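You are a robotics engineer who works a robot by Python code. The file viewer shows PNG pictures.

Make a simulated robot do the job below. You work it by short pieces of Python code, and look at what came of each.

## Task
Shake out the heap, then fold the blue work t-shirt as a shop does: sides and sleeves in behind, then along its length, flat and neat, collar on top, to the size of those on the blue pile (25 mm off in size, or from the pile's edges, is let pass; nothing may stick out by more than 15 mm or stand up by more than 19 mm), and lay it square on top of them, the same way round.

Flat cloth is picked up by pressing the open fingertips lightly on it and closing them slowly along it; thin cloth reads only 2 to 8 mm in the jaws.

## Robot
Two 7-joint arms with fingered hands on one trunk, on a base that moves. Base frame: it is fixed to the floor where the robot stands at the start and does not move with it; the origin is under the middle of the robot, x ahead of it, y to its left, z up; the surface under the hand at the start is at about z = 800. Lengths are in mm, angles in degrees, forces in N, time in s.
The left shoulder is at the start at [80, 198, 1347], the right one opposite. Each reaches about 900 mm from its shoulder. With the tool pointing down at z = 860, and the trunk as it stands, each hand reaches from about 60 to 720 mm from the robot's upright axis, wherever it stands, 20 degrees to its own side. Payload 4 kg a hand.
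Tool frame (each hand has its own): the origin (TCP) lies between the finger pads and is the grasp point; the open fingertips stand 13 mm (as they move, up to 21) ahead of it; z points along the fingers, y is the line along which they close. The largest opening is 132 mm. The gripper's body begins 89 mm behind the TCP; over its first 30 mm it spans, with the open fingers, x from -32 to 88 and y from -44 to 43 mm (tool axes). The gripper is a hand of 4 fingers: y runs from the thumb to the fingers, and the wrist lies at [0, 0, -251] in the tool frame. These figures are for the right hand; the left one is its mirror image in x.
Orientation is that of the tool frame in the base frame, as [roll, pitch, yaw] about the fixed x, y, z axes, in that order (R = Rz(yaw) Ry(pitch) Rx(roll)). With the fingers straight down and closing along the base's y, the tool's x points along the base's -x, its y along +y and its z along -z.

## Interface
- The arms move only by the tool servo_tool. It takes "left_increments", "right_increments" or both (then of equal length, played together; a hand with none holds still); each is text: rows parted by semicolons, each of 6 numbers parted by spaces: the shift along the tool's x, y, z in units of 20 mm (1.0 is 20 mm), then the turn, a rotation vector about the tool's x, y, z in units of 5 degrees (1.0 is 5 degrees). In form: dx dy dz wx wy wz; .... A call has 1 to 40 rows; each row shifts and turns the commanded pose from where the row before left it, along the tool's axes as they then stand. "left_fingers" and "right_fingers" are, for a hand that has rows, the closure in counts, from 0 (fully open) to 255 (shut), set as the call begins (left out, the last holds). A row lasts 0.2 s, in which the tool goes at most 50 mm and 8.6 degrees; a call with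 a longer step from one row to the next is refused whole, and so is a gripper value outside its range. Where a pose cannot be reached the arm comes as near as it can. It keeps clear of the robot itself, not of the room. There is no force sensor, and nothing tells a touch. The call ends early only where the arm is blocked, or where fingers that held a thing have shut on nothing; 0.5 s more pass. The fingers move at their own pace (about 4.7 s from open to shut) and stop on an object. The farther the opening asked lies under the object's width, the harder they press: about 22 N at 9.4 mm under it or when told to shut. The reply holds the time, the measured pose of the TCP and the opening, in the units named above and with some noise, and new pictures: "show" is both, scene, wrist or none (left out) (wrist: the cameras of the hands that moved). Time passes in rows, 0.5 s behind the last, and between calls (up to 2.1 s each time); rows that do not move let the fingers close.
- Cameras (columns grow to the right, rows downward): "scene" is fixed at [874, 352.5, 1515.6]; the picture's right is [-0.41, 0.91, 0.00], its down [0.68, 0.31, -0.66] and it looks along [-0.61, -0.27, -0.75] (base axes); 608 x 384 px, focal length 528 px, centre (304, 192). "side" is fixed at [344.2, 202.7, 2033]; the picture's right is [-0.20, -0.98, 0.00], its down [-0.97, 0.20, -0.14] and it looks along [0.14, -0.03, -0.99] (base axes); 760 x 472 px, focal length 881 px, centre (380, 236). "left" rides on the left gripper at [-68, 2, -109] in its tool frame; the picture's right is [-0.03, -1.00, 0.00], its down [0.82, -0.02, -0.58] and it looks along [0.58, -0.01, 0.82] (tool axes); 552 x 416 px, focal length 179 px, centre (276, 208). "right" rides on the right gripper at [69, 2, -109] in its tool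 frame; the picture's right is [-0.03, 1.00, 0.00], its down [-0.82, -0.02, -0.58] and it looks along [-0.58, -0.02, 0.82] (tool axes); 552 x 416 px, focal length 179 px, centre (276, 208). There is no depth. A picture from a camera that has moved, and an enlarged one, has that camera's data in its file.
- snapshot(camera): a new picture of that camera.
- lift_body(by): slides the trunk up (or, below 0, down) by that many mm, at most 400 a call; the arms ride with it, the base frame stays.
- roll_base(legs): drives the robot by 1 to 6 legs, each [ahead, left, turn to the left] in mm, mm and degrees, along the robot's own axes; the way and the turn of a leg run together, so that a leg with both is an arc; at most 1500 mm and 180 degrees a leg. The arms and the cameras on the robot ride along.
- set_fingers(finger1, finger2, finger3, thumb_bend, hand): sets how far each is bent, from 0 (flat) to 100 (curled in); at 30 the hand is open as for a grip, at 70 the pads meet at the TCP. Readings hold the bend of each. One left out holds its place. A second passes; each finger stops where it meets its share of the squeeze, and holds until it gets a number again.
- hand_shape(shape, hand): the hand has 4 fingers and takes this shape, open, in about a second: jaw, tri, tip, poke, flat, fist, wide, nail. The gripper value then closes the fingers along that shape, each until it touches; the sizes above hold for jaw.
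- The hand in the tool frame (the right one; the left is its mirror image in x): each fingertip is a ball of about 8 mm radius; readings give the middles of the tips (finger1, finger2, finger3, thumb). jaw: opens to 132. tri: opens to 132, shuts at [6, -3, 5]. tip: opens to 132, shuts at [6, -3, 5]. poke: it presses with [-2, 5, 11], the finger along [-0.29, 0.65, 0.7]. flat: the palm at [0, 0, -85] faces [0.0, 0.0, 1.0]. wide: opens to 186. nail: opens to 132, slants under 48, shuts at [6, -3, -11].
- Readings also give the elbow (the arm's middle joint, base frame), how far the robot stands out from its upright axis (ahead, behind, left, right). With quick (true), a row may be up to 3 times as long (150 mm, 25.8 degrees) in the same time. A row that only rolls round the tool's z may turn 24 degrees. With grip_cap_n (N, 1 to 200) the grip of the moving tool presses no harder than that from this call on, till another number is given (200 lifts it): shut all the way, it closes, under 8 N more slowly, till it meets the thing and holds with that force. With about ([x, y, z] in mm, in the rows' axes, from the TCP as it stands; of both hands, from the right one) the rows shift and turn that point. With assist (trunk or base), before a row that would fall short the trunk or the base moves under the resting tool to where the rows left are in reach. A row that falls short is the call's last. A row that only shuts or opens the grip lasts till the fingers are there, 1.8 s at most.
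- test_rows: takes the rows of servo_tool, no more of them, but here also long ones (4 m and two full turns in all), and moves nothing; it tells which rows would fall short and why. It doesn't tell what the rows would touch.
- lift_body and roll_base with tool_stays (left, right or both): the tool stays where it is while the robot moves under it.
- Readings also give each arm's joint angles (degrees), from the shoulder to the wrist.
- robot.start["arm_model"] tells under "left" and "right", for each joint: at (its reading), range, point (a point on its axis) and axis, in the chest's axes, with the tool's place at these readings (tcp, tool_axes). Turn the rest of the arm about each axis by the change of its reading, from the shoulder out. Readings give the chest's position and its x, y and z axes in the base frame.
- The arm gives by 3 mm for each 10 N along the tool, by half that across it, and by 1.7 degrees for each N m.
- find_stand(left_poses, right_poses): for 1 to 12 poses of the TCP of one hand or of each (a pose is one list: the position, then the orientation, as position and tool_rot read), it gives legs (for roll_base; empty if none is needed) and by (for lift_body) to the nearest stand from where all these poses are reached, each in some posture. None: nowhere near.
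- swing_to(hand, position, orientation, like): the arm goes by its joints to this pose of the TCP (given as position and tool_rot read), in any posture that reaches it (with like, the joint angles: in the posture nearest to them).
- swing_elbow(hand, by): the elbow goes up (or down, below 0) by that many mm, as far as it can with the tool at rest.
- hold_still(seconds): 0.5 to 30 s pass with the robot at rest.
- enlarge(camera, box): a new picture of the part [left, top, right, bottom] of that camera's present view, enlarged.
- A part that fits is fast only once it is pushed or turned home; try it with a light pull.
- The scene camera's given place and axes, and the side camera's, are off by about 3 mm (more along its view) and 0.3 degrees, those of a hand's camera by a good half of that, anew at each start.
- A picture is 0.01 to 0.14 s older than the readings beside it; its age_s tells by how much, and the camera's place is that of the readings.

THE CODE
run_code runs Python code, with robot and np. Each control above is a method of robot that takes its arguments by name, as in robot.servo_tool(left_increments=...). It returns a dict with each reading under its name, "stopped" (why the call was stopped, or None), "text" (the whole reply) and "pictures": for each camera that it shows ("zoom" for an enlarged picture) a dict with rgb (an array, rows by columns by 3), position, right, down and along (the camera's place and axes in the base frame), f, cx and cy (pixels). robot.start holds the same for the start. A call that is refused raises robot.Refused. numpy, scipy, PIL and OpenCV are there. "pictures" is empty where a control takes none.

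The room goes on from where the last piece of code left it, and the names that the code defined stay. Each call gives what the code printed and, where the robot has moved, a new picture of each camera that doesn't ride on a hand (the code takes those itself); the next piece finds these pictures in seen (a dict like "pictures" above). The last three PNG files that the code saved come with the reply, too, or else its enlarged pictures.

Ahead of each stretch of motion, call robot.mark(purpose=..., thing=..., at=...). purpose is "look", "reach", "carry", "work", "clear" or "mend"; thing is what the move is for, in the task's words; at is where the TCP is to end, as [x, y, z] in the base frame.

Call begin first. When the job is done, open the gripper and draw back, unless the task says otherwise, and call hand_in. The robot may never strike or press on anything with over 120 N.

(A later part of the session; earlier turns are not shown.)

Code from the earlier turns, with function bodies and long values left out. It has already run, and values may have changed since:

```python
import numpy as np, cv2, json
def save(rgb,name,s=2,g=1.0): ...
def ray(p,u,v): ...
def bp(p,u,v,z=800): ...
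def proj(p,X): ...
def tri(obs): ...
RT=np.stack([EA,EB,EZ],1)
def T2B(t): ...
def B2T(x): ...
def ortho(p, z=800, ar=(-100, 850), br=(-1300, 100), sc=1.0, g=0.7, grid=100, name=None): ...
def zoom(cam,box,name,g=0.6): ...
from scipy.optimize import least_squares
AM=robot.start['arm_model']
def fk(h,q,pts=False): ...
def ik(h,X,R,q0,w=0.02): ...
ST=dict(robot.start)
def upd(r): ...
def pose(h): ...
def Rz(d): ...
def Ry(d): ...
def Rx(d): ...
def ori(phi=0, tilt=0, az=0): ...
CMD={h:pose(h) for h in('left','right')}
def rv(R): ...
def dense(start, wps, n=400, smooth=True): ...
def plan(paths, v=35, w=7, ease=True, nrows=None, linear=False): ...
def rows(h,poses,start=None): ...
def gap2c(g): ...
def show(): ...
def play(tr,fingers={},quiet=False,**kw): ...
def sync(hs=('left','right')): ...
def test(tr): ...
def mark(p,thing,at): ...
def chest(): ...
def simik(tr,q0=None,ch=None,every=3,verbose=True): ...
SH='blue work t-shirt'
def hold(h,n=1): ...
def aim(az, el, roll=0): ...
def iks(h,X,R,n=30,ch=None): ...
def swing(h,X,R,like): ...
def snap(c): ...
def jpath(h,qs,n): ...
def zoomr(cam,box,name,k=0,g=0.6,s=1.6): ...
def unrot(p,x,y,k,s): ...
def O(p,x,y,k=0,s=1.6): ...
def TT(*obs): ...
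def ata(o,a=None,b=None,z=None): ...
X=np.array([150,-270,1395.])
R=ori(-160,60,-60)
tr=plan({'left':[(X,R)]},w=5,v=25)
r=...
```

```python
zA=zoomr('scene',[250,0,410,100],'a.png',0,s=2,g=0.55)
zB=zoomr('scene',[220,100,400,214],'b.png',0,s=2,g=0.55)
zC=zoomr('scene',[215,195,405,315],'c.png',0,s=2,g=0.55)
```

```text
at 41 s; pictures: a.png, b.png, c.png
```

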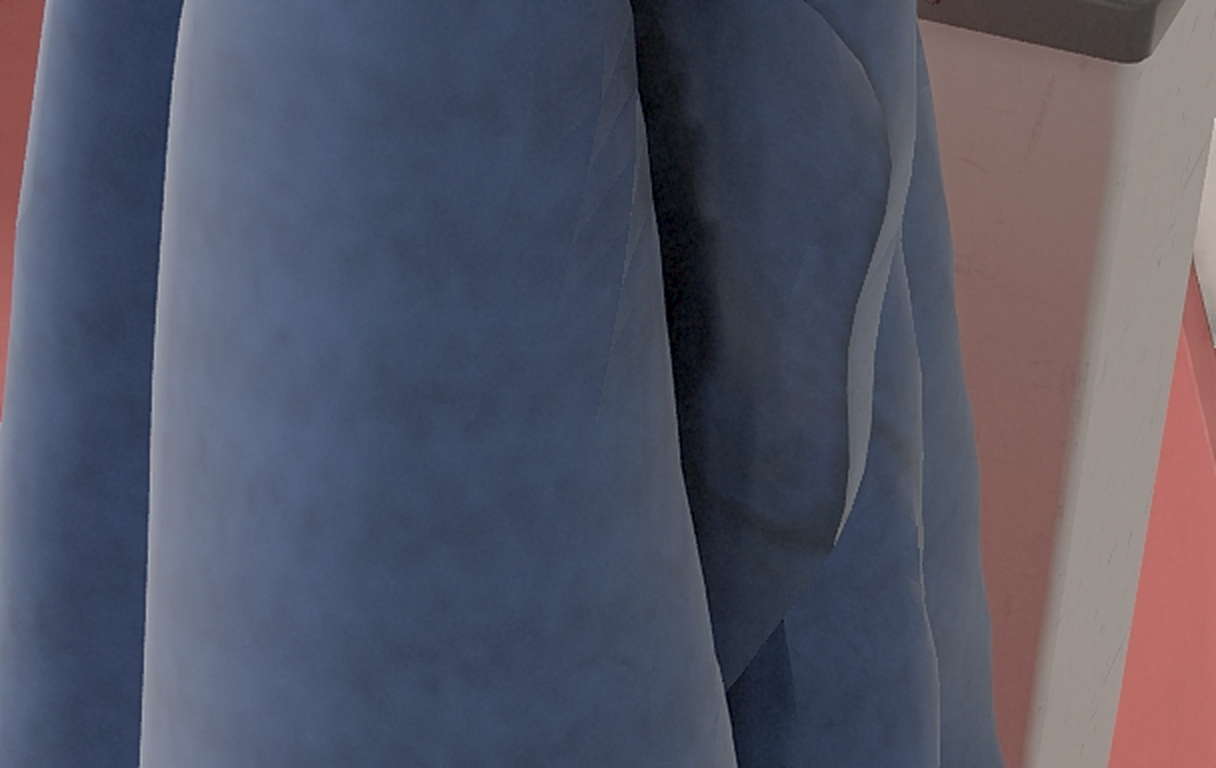

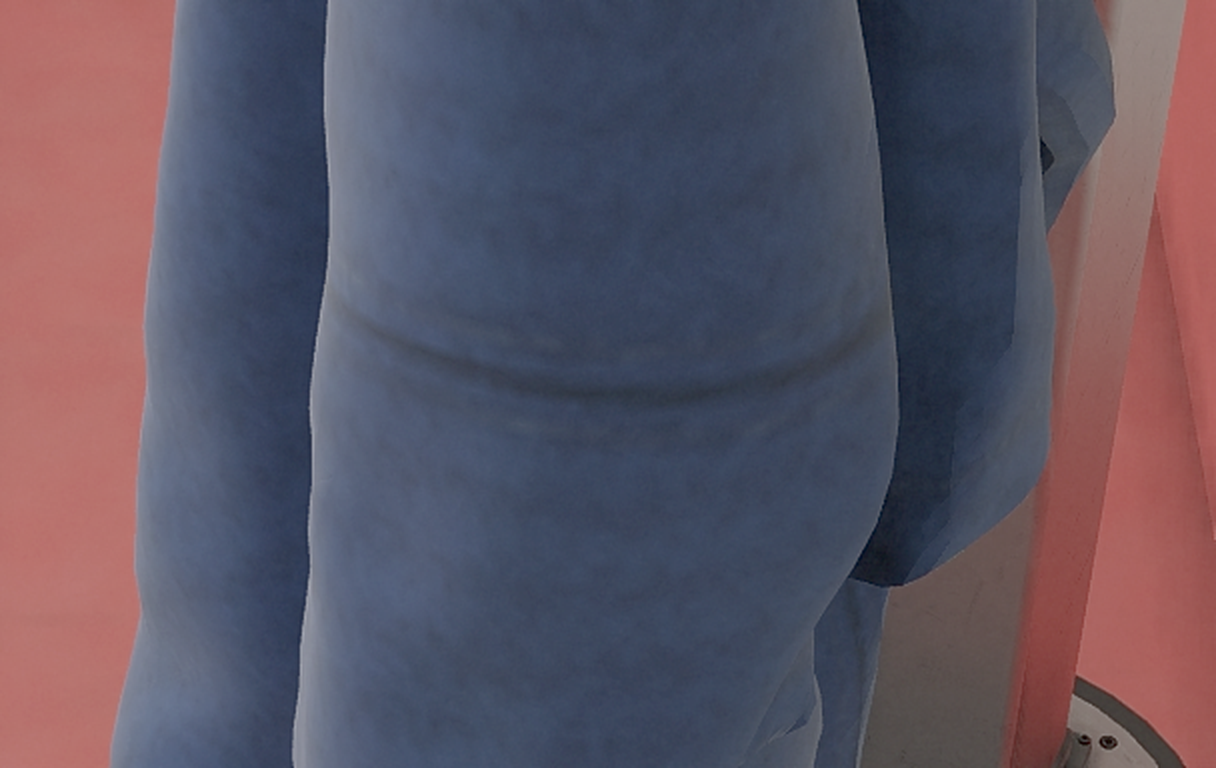

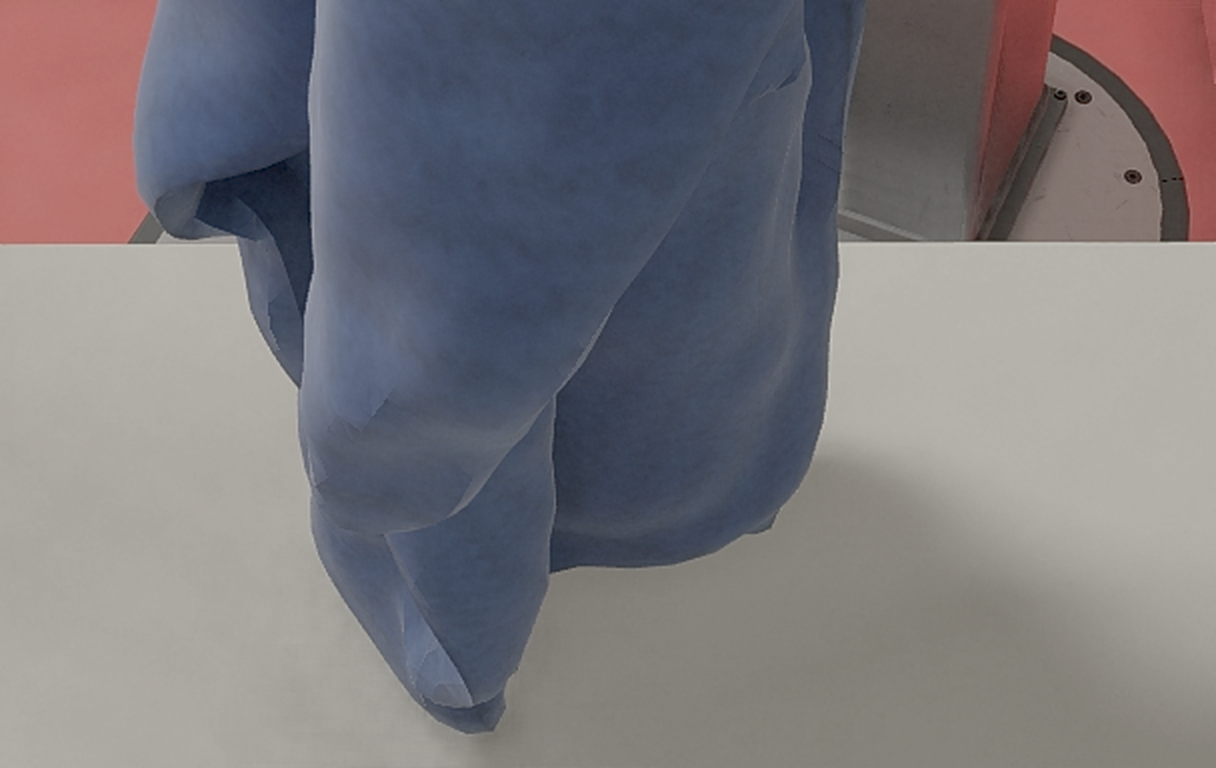

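```python
zA=zoomr('right',[40,20,220,160],'a.png',1,s=2,g=0.6)
zB=zoomr('scene',[250,255,350,318],'b.png',0,s=2,g=0.55)
```

```text
at 41 s; pictures: a.png, b.png
```

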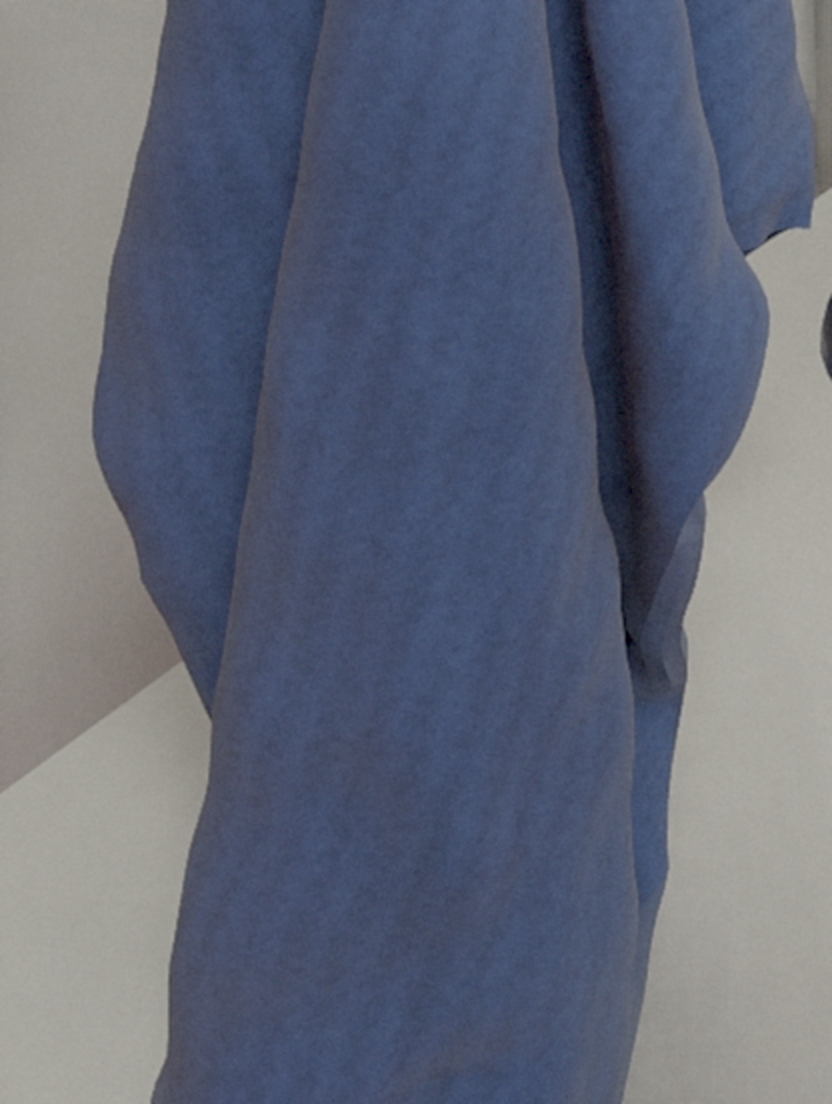

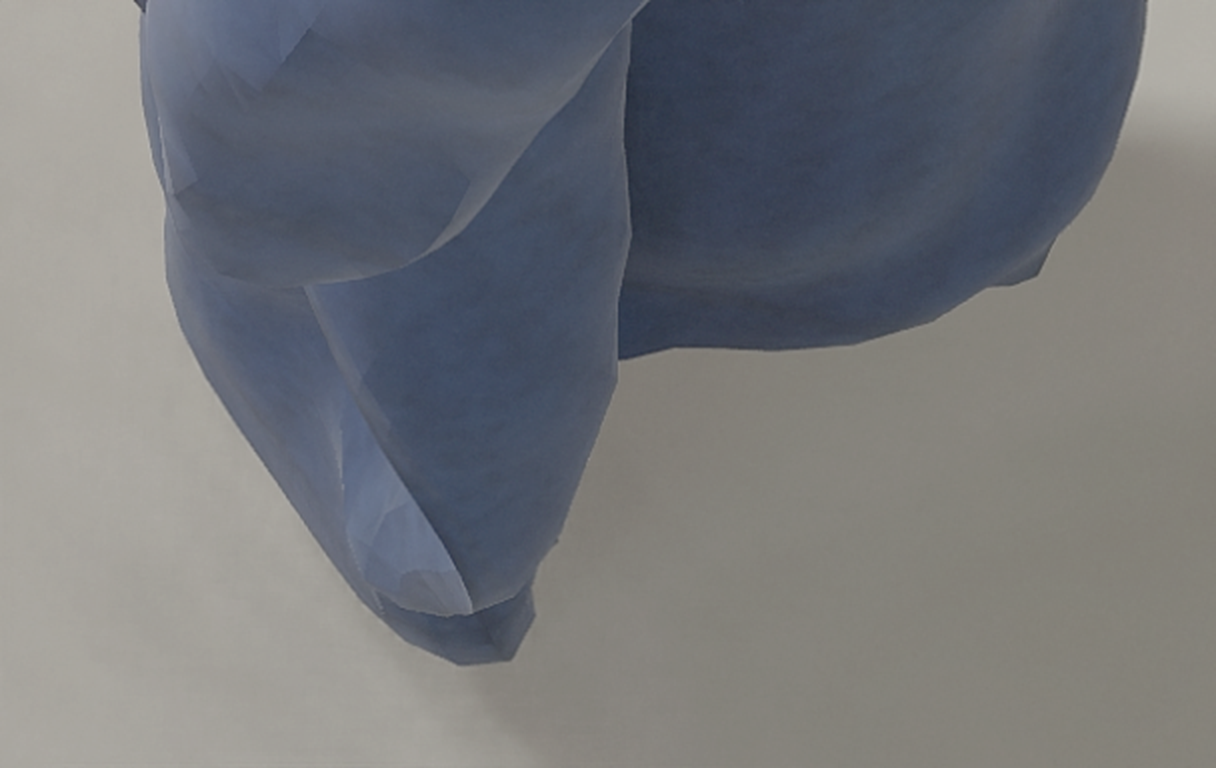

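```python
XL=np.array([110,-290,1750.]);RL=ori(-160,95,-70)
XR=np.array([20,-420,1070.]);RR=aim(35,35,0)
tr=plan({'left':[([130,-280,1600],ori(-160,80,-65)),(XL,RL)],'right':[([5,-520,1150],aim(48,15,-45)),(XR,RR)]},w=7,v=35)
r=test(tr);simik(tr,every=6)
```

```text
every row is in reach
left fingertips at the last pose, as now bent (base frame): [[464.0, 163.0, 1765.0], [491.0, 187.0, 1764.0], [489.0, 188.0, 1747.0], [464.0, 162.0, 1747.0]]
right fingertips at the last pose, as now bent (base frame): [[505.0, -19.0, 1088.0], [516.0, -1.0, 1059.0], [389.0, 75.0, 1059.0], [379.0, 57.0, 1088.0]]
left 0 [ 149.2 -270.4 1404.7] q [  31.   15.   80.   77.  130. -156.   49.] e 0.0 0.0
left 6 [ 133.2 -278.4 1571.4] q [  36.   42.   73.   66.  124. -130.   43.] e 0.0 0.0
left 12 [ 115.9 -287.1 1711.1] q [  37.   63.   66.   54.  117. -109.   37.] e 0.0 0.0
left 15 [ 110. -290. 1750.] q [  37.   69.   64.   51.  114. -103.   35.] e 0.0 0.0
right 0 [   0.  -569.  1264.2] q [  24.    5.   40.   87.  147. -127.    0.] e 0.0 0.0
right 6 [   3.8 -530.4 1166. ] q [  20.  -14.   35.   90.  139. -109.    3.] e 0.0 0.0
right 12 [  14.4 -454.9 1089.8] q [  1. -22.  26.  82. 148. -86.  -6.] e 0.0 0.0
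right 15 [  20. -420. 1070.] q [-10. -22.  23.  79. 159. -77. -14.] e 0.0 0.0
at 41 s; pictures: scene, side
```

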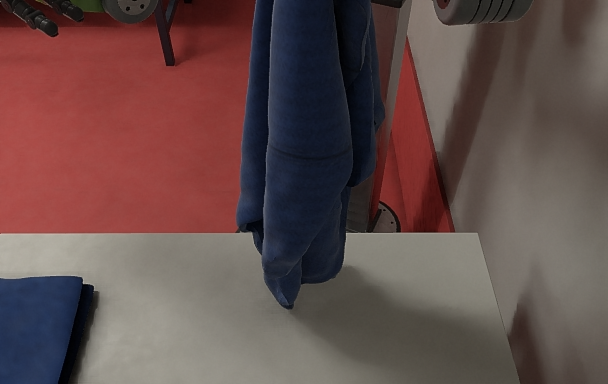

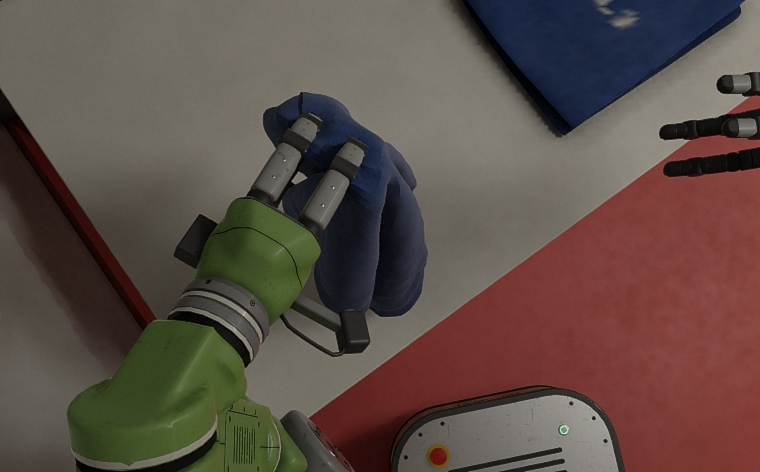

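```python
XL=np.array([110,-280,1710.]);RL=ori(-285,84,-20)
XR=np.array([10,-500,1090.]);RR=aim(55,15,0)
tr=plan({'left':[([135,-272,1520],ori(-205,68,-45)),([120,-276,1630],ori(-250,76,-30)),(XL,RL)],
         'right':[([0,-555,1210],aim(57,5,-60)),([3,-530,1145],aim(56,10,-30)),(XR,RR)]},w=6.5,v=30)
r=test(tr);simik(tr,every=6)
if 'short' not in r['text']:
    mark('reach',SH,XR)
    for h in tr: tr[h]+=[tr[h][-1]]*4
    r=play(tr)
    p=snap('right');save(p['rgb'],'a.png',2,0.6)
    zb=zoomr('scene',[130,0,470,215],'b.png',0,g=0.5,s=2)
```

```text
left hand would fall short: row 14 (row 14: joint 3, 6 at its end (1 is at the shoulder); short by 7.0 mm and 3.0 degrees; another posture of the arm reaches the last pose; with assist the robot looks for a place from which the rows are in reach)
left fingertips at the last pose, as now bent (base frame): [[473.0, 205.0, 1695.0], [478.0, 170.0, 1699.0], [475.0, 171.0, 1716.0], [473.0, 208.0, 1713.0]]
right fingertips at the last pose, as now bent (base frame): [[542.0, -66.0, 1109.0], [543.0, -57.0, 1075.0], [398.0, -29.0, 1075.0], [396.0, -38.0, 1109.0]]
left 0 [ 149.5 -270.  1399.6] q [  30.   14.   80.   78.  130. -158.   48.] e 0.0 0.0
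left 6 [ 139.7 -271.2 1482.6] q [  27.   24.   88.   70.  124. -161.   22.] e 0.0 0.0
left 12 [ 129.5 -273.2 1560.6] q [  22.   36.   92.   61.  111. -161.  -14.] e 4.1 1.1
left 18 [ 119.8 -276.1 1631.4] q [  10.   49.   92.   54.   89. -161.  -55.] e 4.6 0.7
left 24 [ 111.3 -279.4 1699.1] q [  -7.   66.   81.   54.   60. -161. -101.] e 0.0 0.0
left 26 [ 110. -280. 1710.] q [ -10.   69.   76.   57.   56. -161. -109.] e 0.0 0.0
right 0 [   0.  -569.6 1268. ] q [  24.    6.   41.   87.  147. -127.    1.] e 0.0 0.0
right 6 [   0.  -560.6 1229.3] q [  24.   -0.   39.   86.  146. -125.   11.] e 0.0 0.0
right 12 [   0.5 -547.5 1187.4] q [  22.   -6.   38.   85.  144. -122.   21.] e 0.0 0.0
right 18 [   3.1 -529.6 1144.1] q [  20.  -10.   36.   83.  143. -118.   30.] e 0.0 0.0
right 24 [   8.7 -504.8 1097.9] q [  16.  -13.   33.   78.  142. -114.   42.] e 0.0 0.0
right 26 [  10. -500. 1090.] q [  15.  -14.   32.   77.  142. -113.   43.] e 0.0 0.0
at 41 s; pictures: scene, side
```

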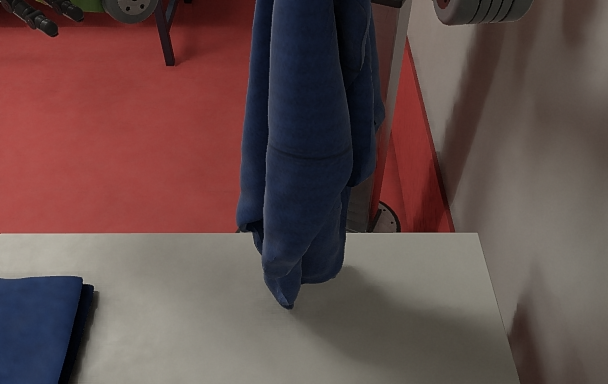

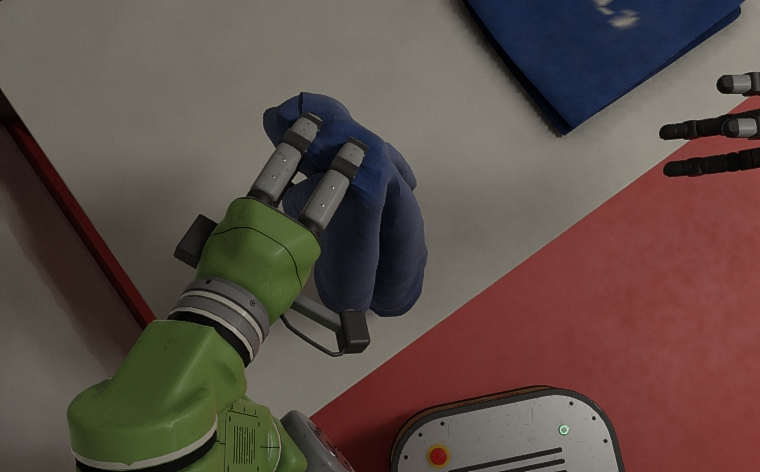

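```python
XL=np.array([115,-280,1710.]);RL=ori(-285,87,-20)
tr=plan({'left':[([140,-272,1520],ori(-205,74,-45)),([128,-276,1630],ori(-250,82,-30)),(XL,RL)],
         'right':[([0,-555,1210],aim(57,5,-60)),([3,-530,1145],aim(56,10,-30)),(XR,RR)]},w=6.5,v=30)
r=test(tr)
if 'short' not in r['text']:
    mark('reach',SH,XR)
    for h in tr: tr[h]+=[tr[h][-1]]*4
    r=play(tr)
    p=snap('right');save(p['rgb'],'a.png',2,0.6)
    zb=zoomr('scene',[130,0,470,215],'b.png',0,g=0.5,s=2)
```

```text
every row is in reach
left fingertips at the last pose, as now bent (base frame): [[478.0, 208.0, 1695.0], [483.0, 172.0, 1699.0], [480.0, 173.0, 1716.0], [478.0, 210.0, 1713.0]]
right fingertips at the last pose, as now bent (base frame): [[541.0, -67.0, 1109.0], [543.0, -58.0, 1074.0], [397.0, -30.0, 1074.0], [396.0, -39.0, 1109.0]]
t 48.4 rows 31
left [ 113.  -281.4 1710.8] err [-2.  -1.4  0.8] 0.3 deg gap 0.0 q [-10.4, 65.3, 75.8, 62.1, 49.3, -154.2, -115.7]
right [   8.1 -500.3 1090.4] err [-1.9 -0.3  0.4] 0.2 deg gap 131.8 q [15.4, -8.5, 20.7, 85.0, 142.6, -113.1, 45.1]
at 48 s; pictures: scene, side, a.png, b.png
```

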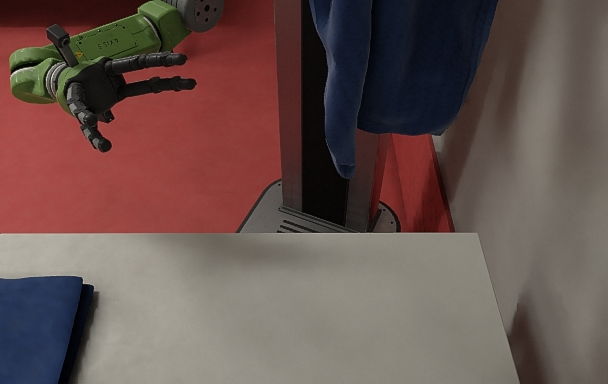

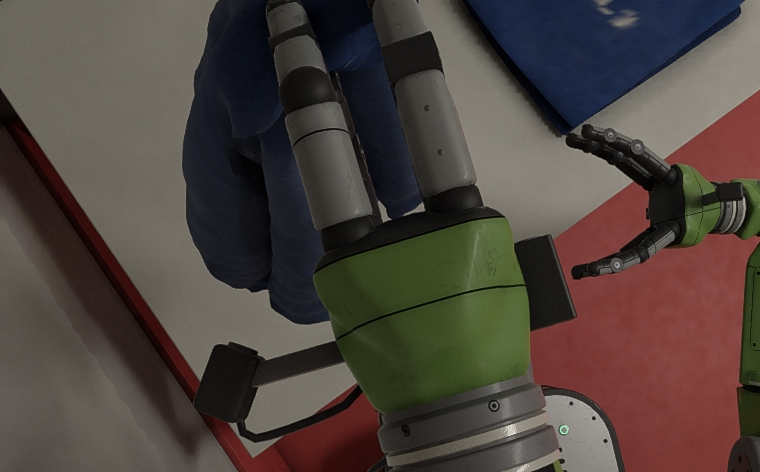

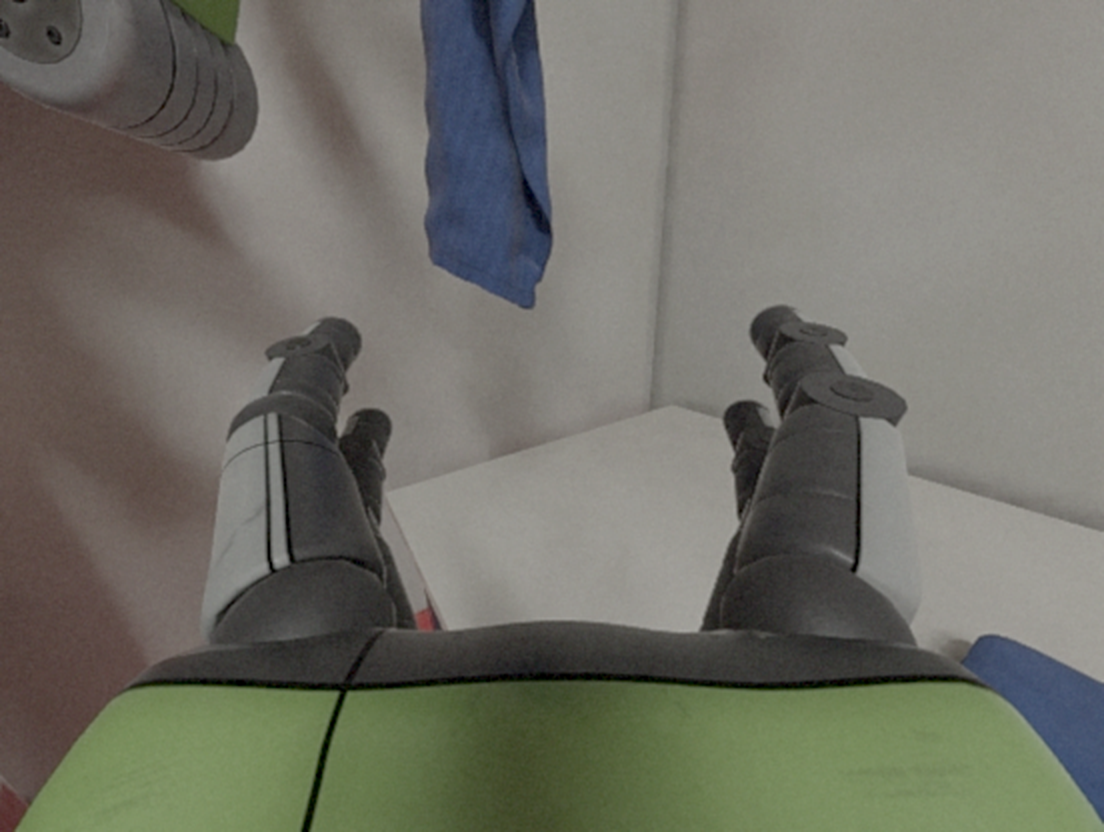

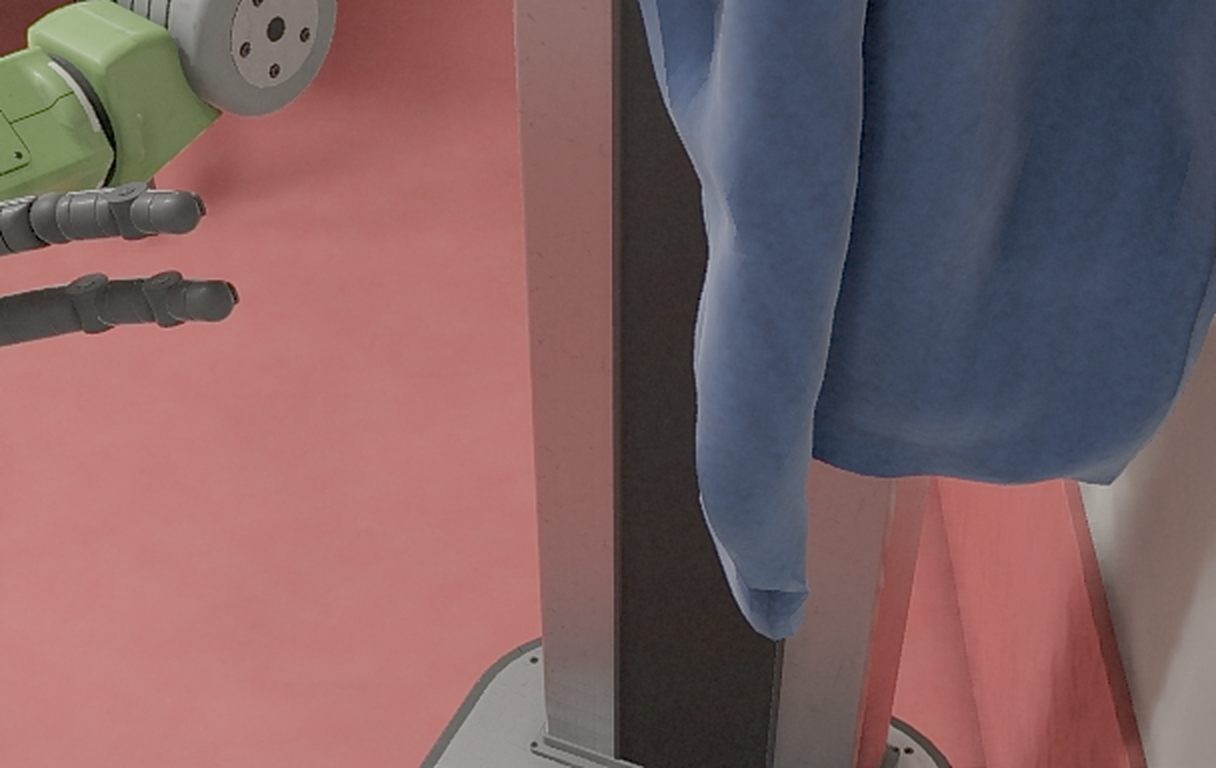

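```python
r=upd(robot.hold_still(seconds=1.5))
za=zoomr('right',[160,0,380,166],'a.png',0,s=2)
zb=zoomr('scene',[220,0,540,202],'b.png',0,g=0.5,s=2)
zc=zoomr('left',[0,0,552,416],'c.png',1,g=0.6,s=2)
```

```text
at 50 s; pictures: scene, side, a.png, b.png, c.png
```

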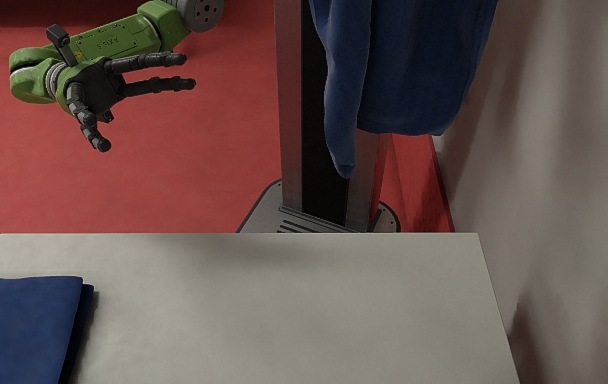

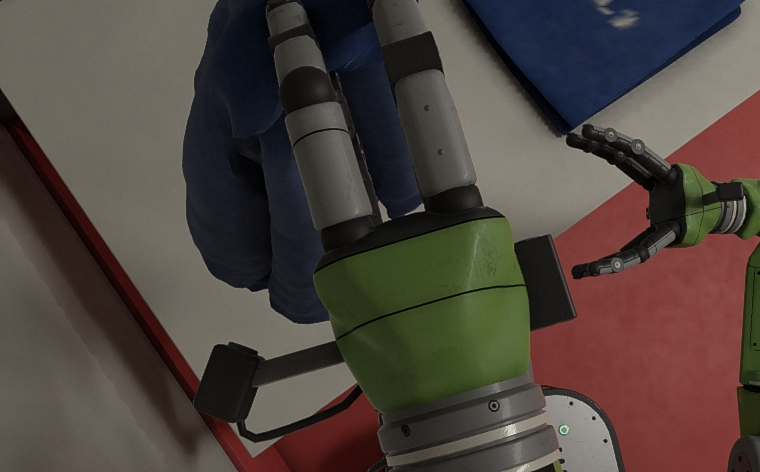

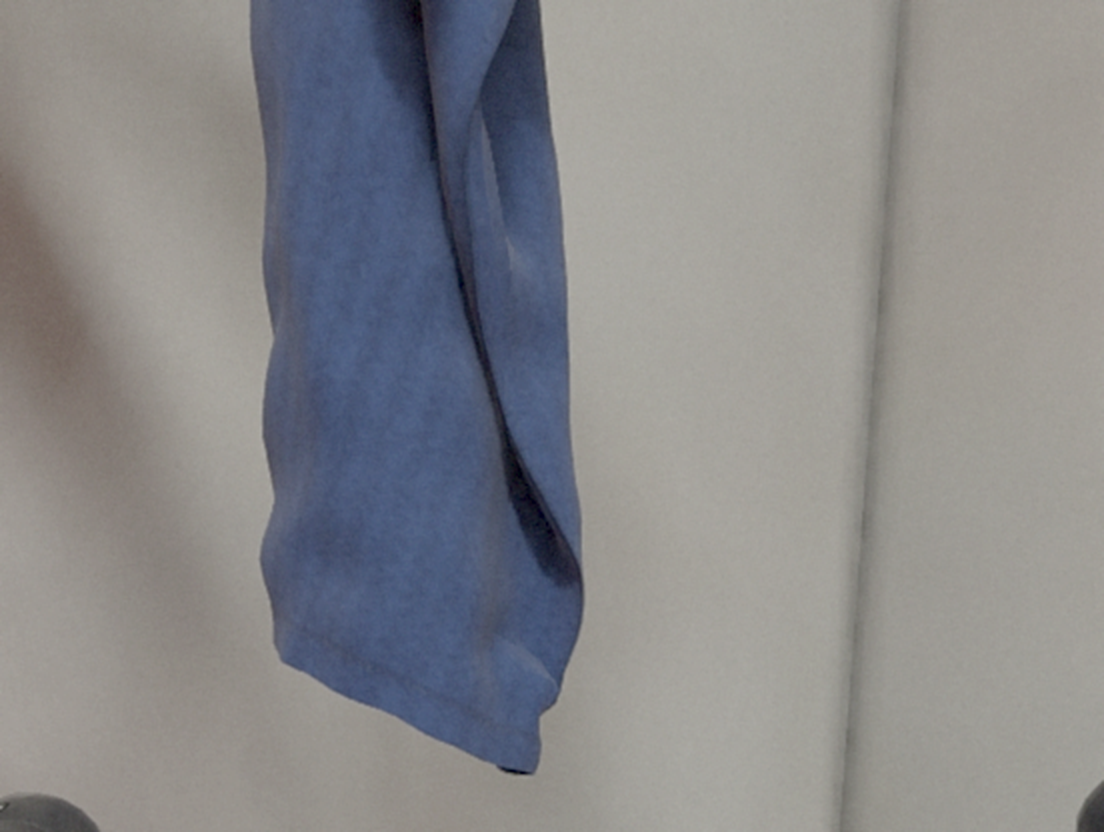

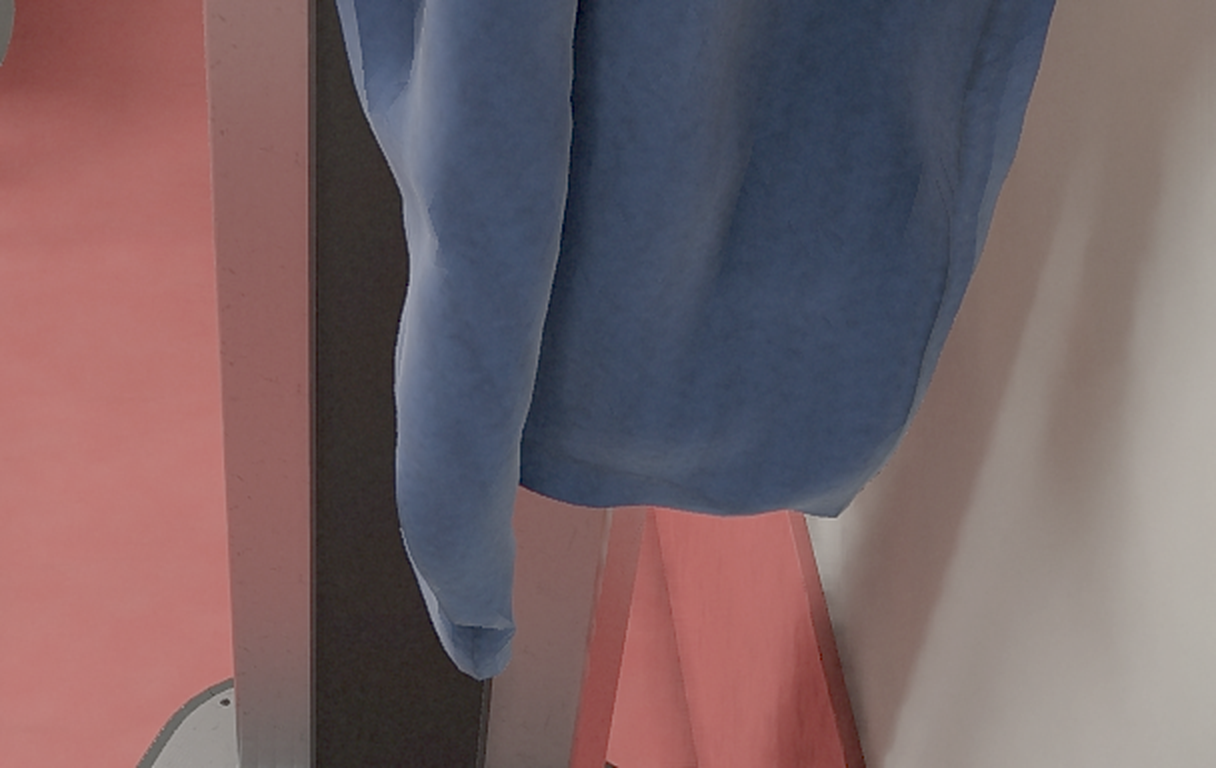

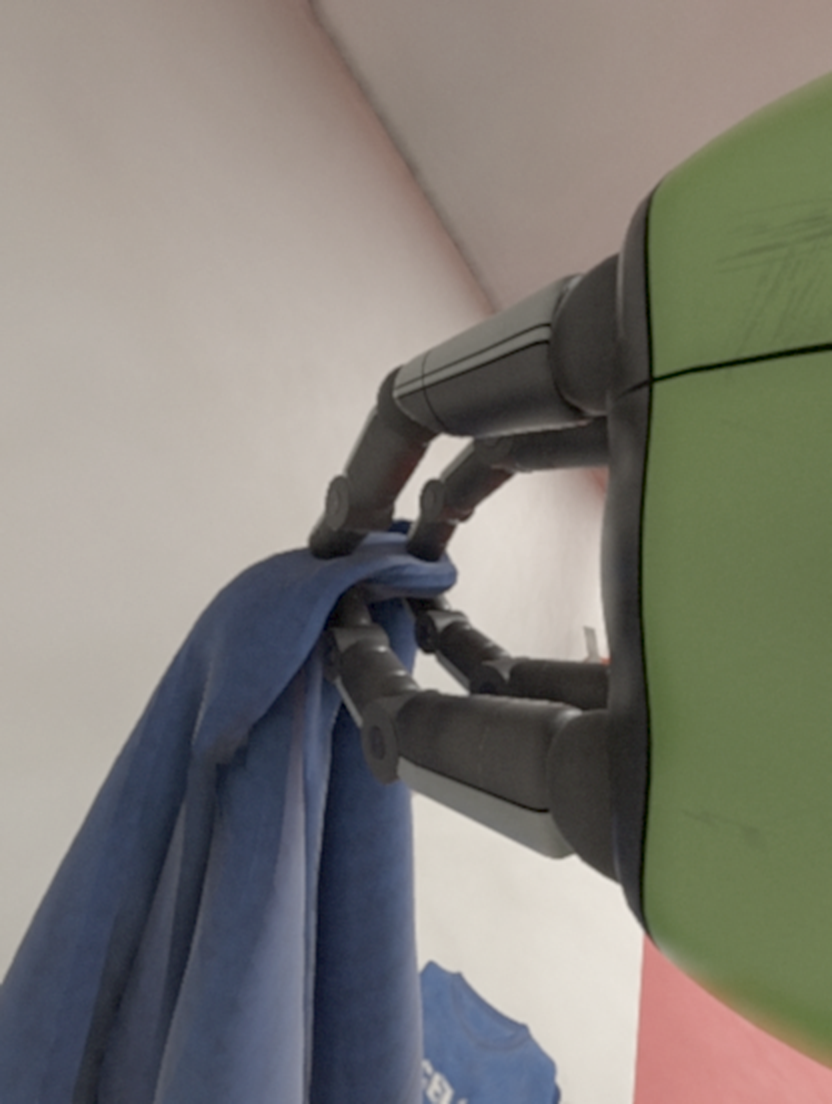

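```python
C,e=TT(O(za,530,772,0,2),O(zb,482,679,0,2));print('corner',C,e)
print('kink',TT(O(za,548,705,0,2),O(zb,480,627,0,2)))
for b in (-280,-250,-220): print(b,ata(O(za,280,660,0,2),b=b))
Rg=aim(12,50,0)
pre=C+np.array([0,0,5])-Rg[:,2]*70
sol=[(m,q) for m,q in iks('right',pre,Rg,40)];print(pre,sol[:6])
```

```text
corner [ 156.5 -249.9 1103.2] [[1.7, 1.3], [1.5, -3.0]]
kink (array([ 164.4, -252.9, 1131.2]), [[1.0, 0.8], [0.9, -1.9]])
-280 [  41.2 -280.  1147. ]
-250 [  50.6 -250.  1148.8]
-220 [  60.1 -220.  1150.5]
[ 112.5 -259.2 1054.6] [(np.float64(29.0), array([-51.,  20.,   7.,  31., -21., 100.,  47.])), (np.float64(29.0), array([-51.,  21.,   3.,  35., -21.,  99.,  47.])), (np.float64(24.0), array([ -51.,   19.,    8.,   30., -140., -100.,  -72.])), (np.float64(23.0), array([ -51.,   23.,   -3.,   39., -141.,  -98.,  -73.])), (np.float64(23.0), array([ -51.,   22.,    0.,   37., -141.,  -98.,  -73.])), (np.float64(22.0), array([-51.,  24.,  -4.,  40., -20.,  97.,  47.]))]
at 50 s; pictures: none, as the robot has not moved
```

```python
cp,cR=chest()
def ikT(h,X,R,q0,w=0.002):
    cp,cR=chest();return ik(h,cR.T@(T2B(X)-cp),cR.T@RT@R,np.array(q0,float),w=w)
q0=np.array(ST['right_joint angles'])
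qe,_,_=ikT('right',pre,Rg,[-51,5,30,20,-21,100,47])
qs=[q0,[-5,-22,33,72,95,-68,-5],[-30,-24,35,58,35,-15,-15],[-45,-15,33,42,-2,45,10],qe]
jp=jpath('right',qs,24)
for x,r in jp[::2]: print(x,'z',r[:,2].round(2),'x',r[:,0].round(2),'wrist',x-251*r[:,2])
tr=plan({'right':jp[1:-1]+[(pre,Rg)]},v=42,w=8);print(len(tr['right']));r=test(tr)
```

```text
[   5.3 -500.6 1091.6] z [0.6 0.8 0.3] x [-0.1 -0.2  1. ] wrist [-133.4 -699.2 1025.9]
[  34.8 -468.4 1038.5] z [0.6 0.8 0.1] x [-0.2 -0.   1. ] wrist [-127. -657. 1003.]
[  56.  -439.3  969.7] z [ 0.7  0.7 -0.1] x [-0.2  0.2  0.9] wrist [-123.1 -614.7  981.2]
[  67.5 -419.6  893.6] z [ 0.7  0.6 -0.3] x [-0.1  0.5  0.9] wrist [-119.5 -573.7  959.3]
[  68.7 -408.2  819.8] z [ 0.7  0.5 -0.5] x [-0.   0.7  0.7] wrist [-117.4 -529.   937.1]
[  66.7 -402.9  771.2] z [ 0.8  0.3 -0.6] x [-0.   0.9  0.5] wrist [-123.  -483.   914.7]
[  71.  -395.9  759.1] z [ 0.8  0.2 -0.5] x [-0.1  1.   0.2] wrist [-136.1 -446.8  891.6]
[  85.6 -377.   782.2] z [ 0.9  0.2 -0.4] x [-0.1  1.   0.2] wrist [-144.4 -419.4  873.2]
[ 101.6 -342.1  832.4] z [ 1.   0.2 -0.1] x [-0.2  0.9  0.3] wrist [-142.4 -393.4  861.6]
[ 104.5 -308.2  888. ] z [1.  0.2 0.1] x [-0.3  0.8  0.5] wrist [-135.6 -371.5  851.7]
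[ 102.1 -280.6  941. ] z [0.9 0.3 0.4] x [-0.5  0.6  0.7] wrist [-118.9 -349.5  844. ]
[ 104.  -259.9  996.9] z [0.8 0.2 0.6] x [-0.7  0.3  0.7] wrist [ -86.8 -321.3  845.9]
[ 112.5 -259.2 1054.6] z [0.6 0.1 0.8] x [-0.8 -0.2  0.6] wrist [ -45.3 -292.8  862.3]
29
every row is in reach
right fingertips at the last pose, as now bent (base frame): [[499.0, 143.0, 1071.0], [521.0, 159.0, 1047.0], [434.0, 279.0, 1047.0], [412.0, 262.0, 1070.0]]
at 50 s; pictures: scene, side
```

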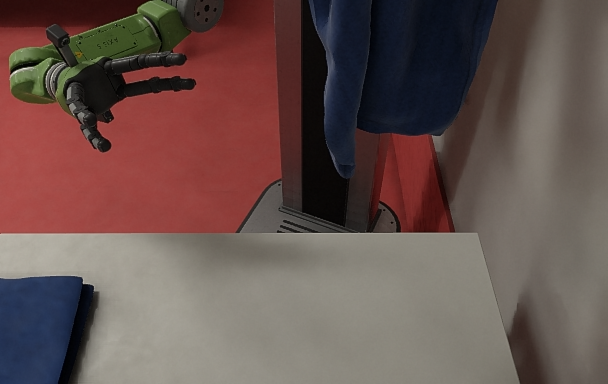

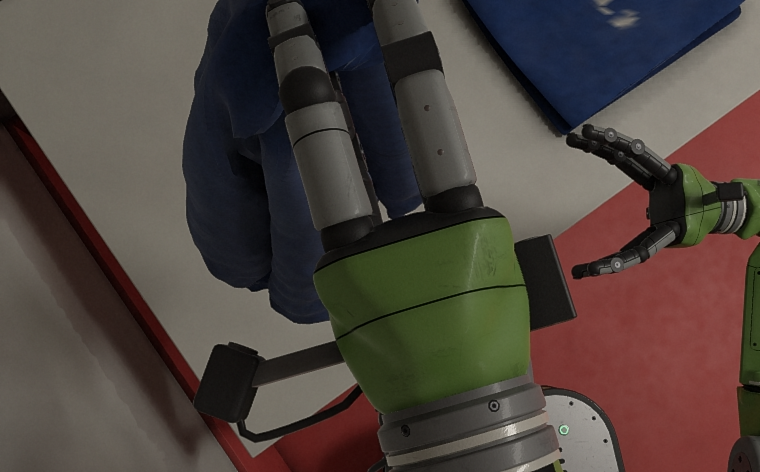

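```python
def armq(h,W,q,j567):
    cp,cR=chest();Wc=cR.T@(T2B(W)-cp);lo,hi=np.array(AM[h]['range']).T
    def f(p):
        x,r=fk(h,np.r_[p,j567]);return np.r_[x-251*r[:,2]-Wc,0.05*(p-q[:4])]
    s=least_squares(f,q[:4],bounds=(lo[:4],hi[:4]));return np.r_[s.x,j567]
UP=np.array([0,0,50.])
Rg=aim(12,45,0);pre=C+UP+np.array([-8,0,5])-Rg[:,2]*75
qs=[q0]
for W,j in [([-150,-590,1040],[105,-72,10]),([-165,-480,1040],[55,-28,-15]),([-165,-390,1010],[15,25,-5])]:
    qs.append(armq('right',W,qs[-1],j))
qe,_,_=ikT('right',pre,Rg,np.r_[qs[-1][:4],-21,90,40]);qs.append(qe);print(np.array(qs))
jp=jpath('right',qs,24)
for x,r in jp[::2]: print(x,'z',r[:,2].round(2),'x',r[:,0].round(2),'wrist',x-251*r[:,2])
tr=plan({'right':jp[1:-1]+[(pre,Rg)]},v=42,w=8);n=len(tr['right'])
tl=plan({'left':[(CMD['left'][0]+UP,ori(-285,92,-20))]},nrows=10)['left'];tr['left']=tl+[tl[-1]]*(n-10)
print(n);r=test(tr)
```

```text
[[  15.4   -8.5   20.7   85.   142.7 -113.1   45. ]
 [   0.2  -22.2   22.7   99.5  105.   -72.    10. ]
 [ -22.9  -29.4   22.6  105.6   55.   -28.   -15. ]
 [ -43.5  -25.6   20.5   99.2   15.    25.    -5. ]
 [ -52.4    1.8   12.5   63.9   -5.5   68.8   52.3]]
[   5.3 -500.6 1091.6] z [0.6 0.8 0.3] x [-0.1 -0.2  1. ] wrist [-133.4 -699.2 1025.9]
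[  20.3 -476.1 1082.7] z [0.6 0.7 0.2] x [-0.2 -0.1  1. ] wrist [-140.2 -662.2 1031.7]
[  36.4 -455.1 1066.1] z [0.7 0.7 0.1] x [-0.2  0.1  1. ] wrist [-145.7 -625.4 1037.4]
[  51.7 -440.6 1042.4] z [0.8 0.6 0. ] x [-0.2  0.3  0.9] wrist [-150. -590. 1040.]
[  61.2 -427.6 1013.7] z [ 0.9  0.5 -0.1] x [-0.2  0.5  0.8] wrist [-155.  -552.3 1039.9]
[  65.7 -416.4  996.9] z [ 0.9  0.4 -0.2] x [-0.2  0.8  0.6] wrist [-161.6 -513.8 1040. ]
[  73.5 -408.9 1007.4] z [ 0.9  0.3 -0.1] x [-0.2  0.9  0.4] wrist [-165. -480. 1040.]
[  80.9 -395.5 1039.3] z [1.  0.2 0. ] x [-0.2  0.9  0.3] wrist [-164.6 -447.7 1035.7]
[  75.9 -370.5 1078.5] z [1.  0.2 0.2] x [-0.2  0.9  0.3] wrist [-165.1 -415.6 1024.8]
[  59.9 -346.5 1112.6] z [0.9 0.2 0.4] x [-0.3  0.9  0.4] wrist [-165. -390. 1010.]
[  53.9 -322.3 1125.3] z [0.8 0.2 0.6] x [-0.5  0.7  0.5] wrist [-150.6 -364.8  986.2]
[  67.7 -289.2 1118.2] z [0.7 0.2 0.7] x [-0.7  0.4  0.7] wrist [-118.1 -331.6  954.8]
[  96.6 -260.9 1105.2] z [0.7 0.1 0.7] x [-0.7 -0.1  0.7] wrist [ -77.  -297.8  927.7]
26
every row is in reach
left fingertips at the last pose, as now bent (base frame): [[479.0, 208.0, 1746.0], [484.0, 172.0, 1749.0], [479.0, 173.0, 1766.0], [478.0, 212.0, 1763.0]]
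right fingertips at the last pose, as now bent (base frame): [[486.0, 135.0, 1122.0], [507.0, 150.0, 1096.0], [420.0, 270.0, 1096.0], [399.0, 255.0, 1122.0]]
at 50 s; pictures: scene, side
```

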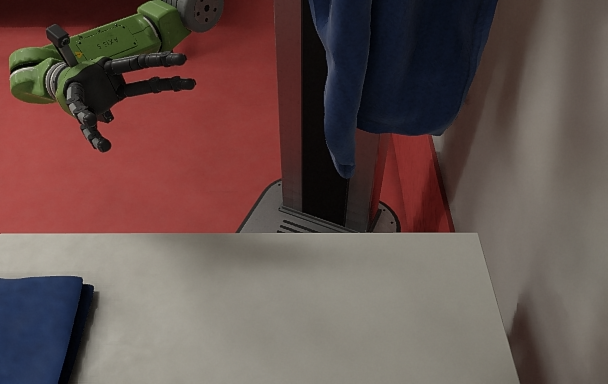

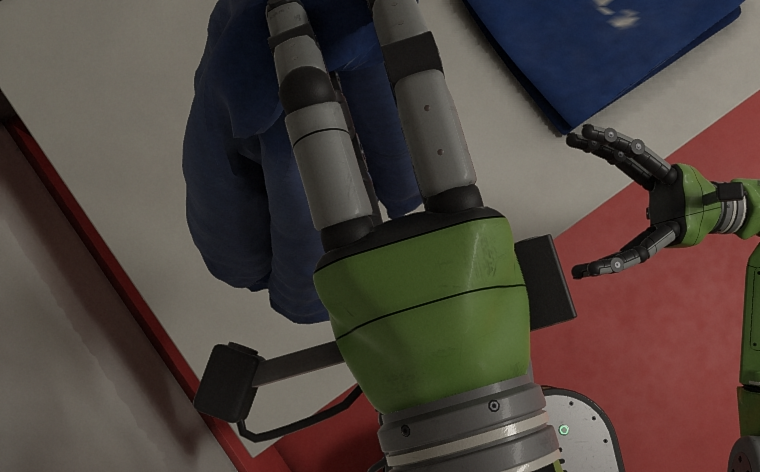

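```python
mark('reach',SH,C+UP)
r=play(tr,{'right':gap2c(60)})
za=zoomr('right',[120,30,432,265],'a.png',0,s=2)
zb=zoomr('scene',[220,0,540,202],'b.png',0,g=0.5,s=2)
```

```text
t 55.9 rows 26
left [ 113.8 -279.7 1760.4] err [-1.2  0.3  0.4] 0.1 deg gap 0.0 q [-10.3, 73.2, 72.0, 57.4, 39.9, -141.8, -125.6]
right [  95.6 -261.  1105.3] err [-1.1 -0.1  0.1] 0.2 deg gap 60.1 q [-52.6, 9.3, -4.7, 75.3, -4.7, 67.4, 52.0]
at 56 s; pictures: scene, side, a.png, b.png
```

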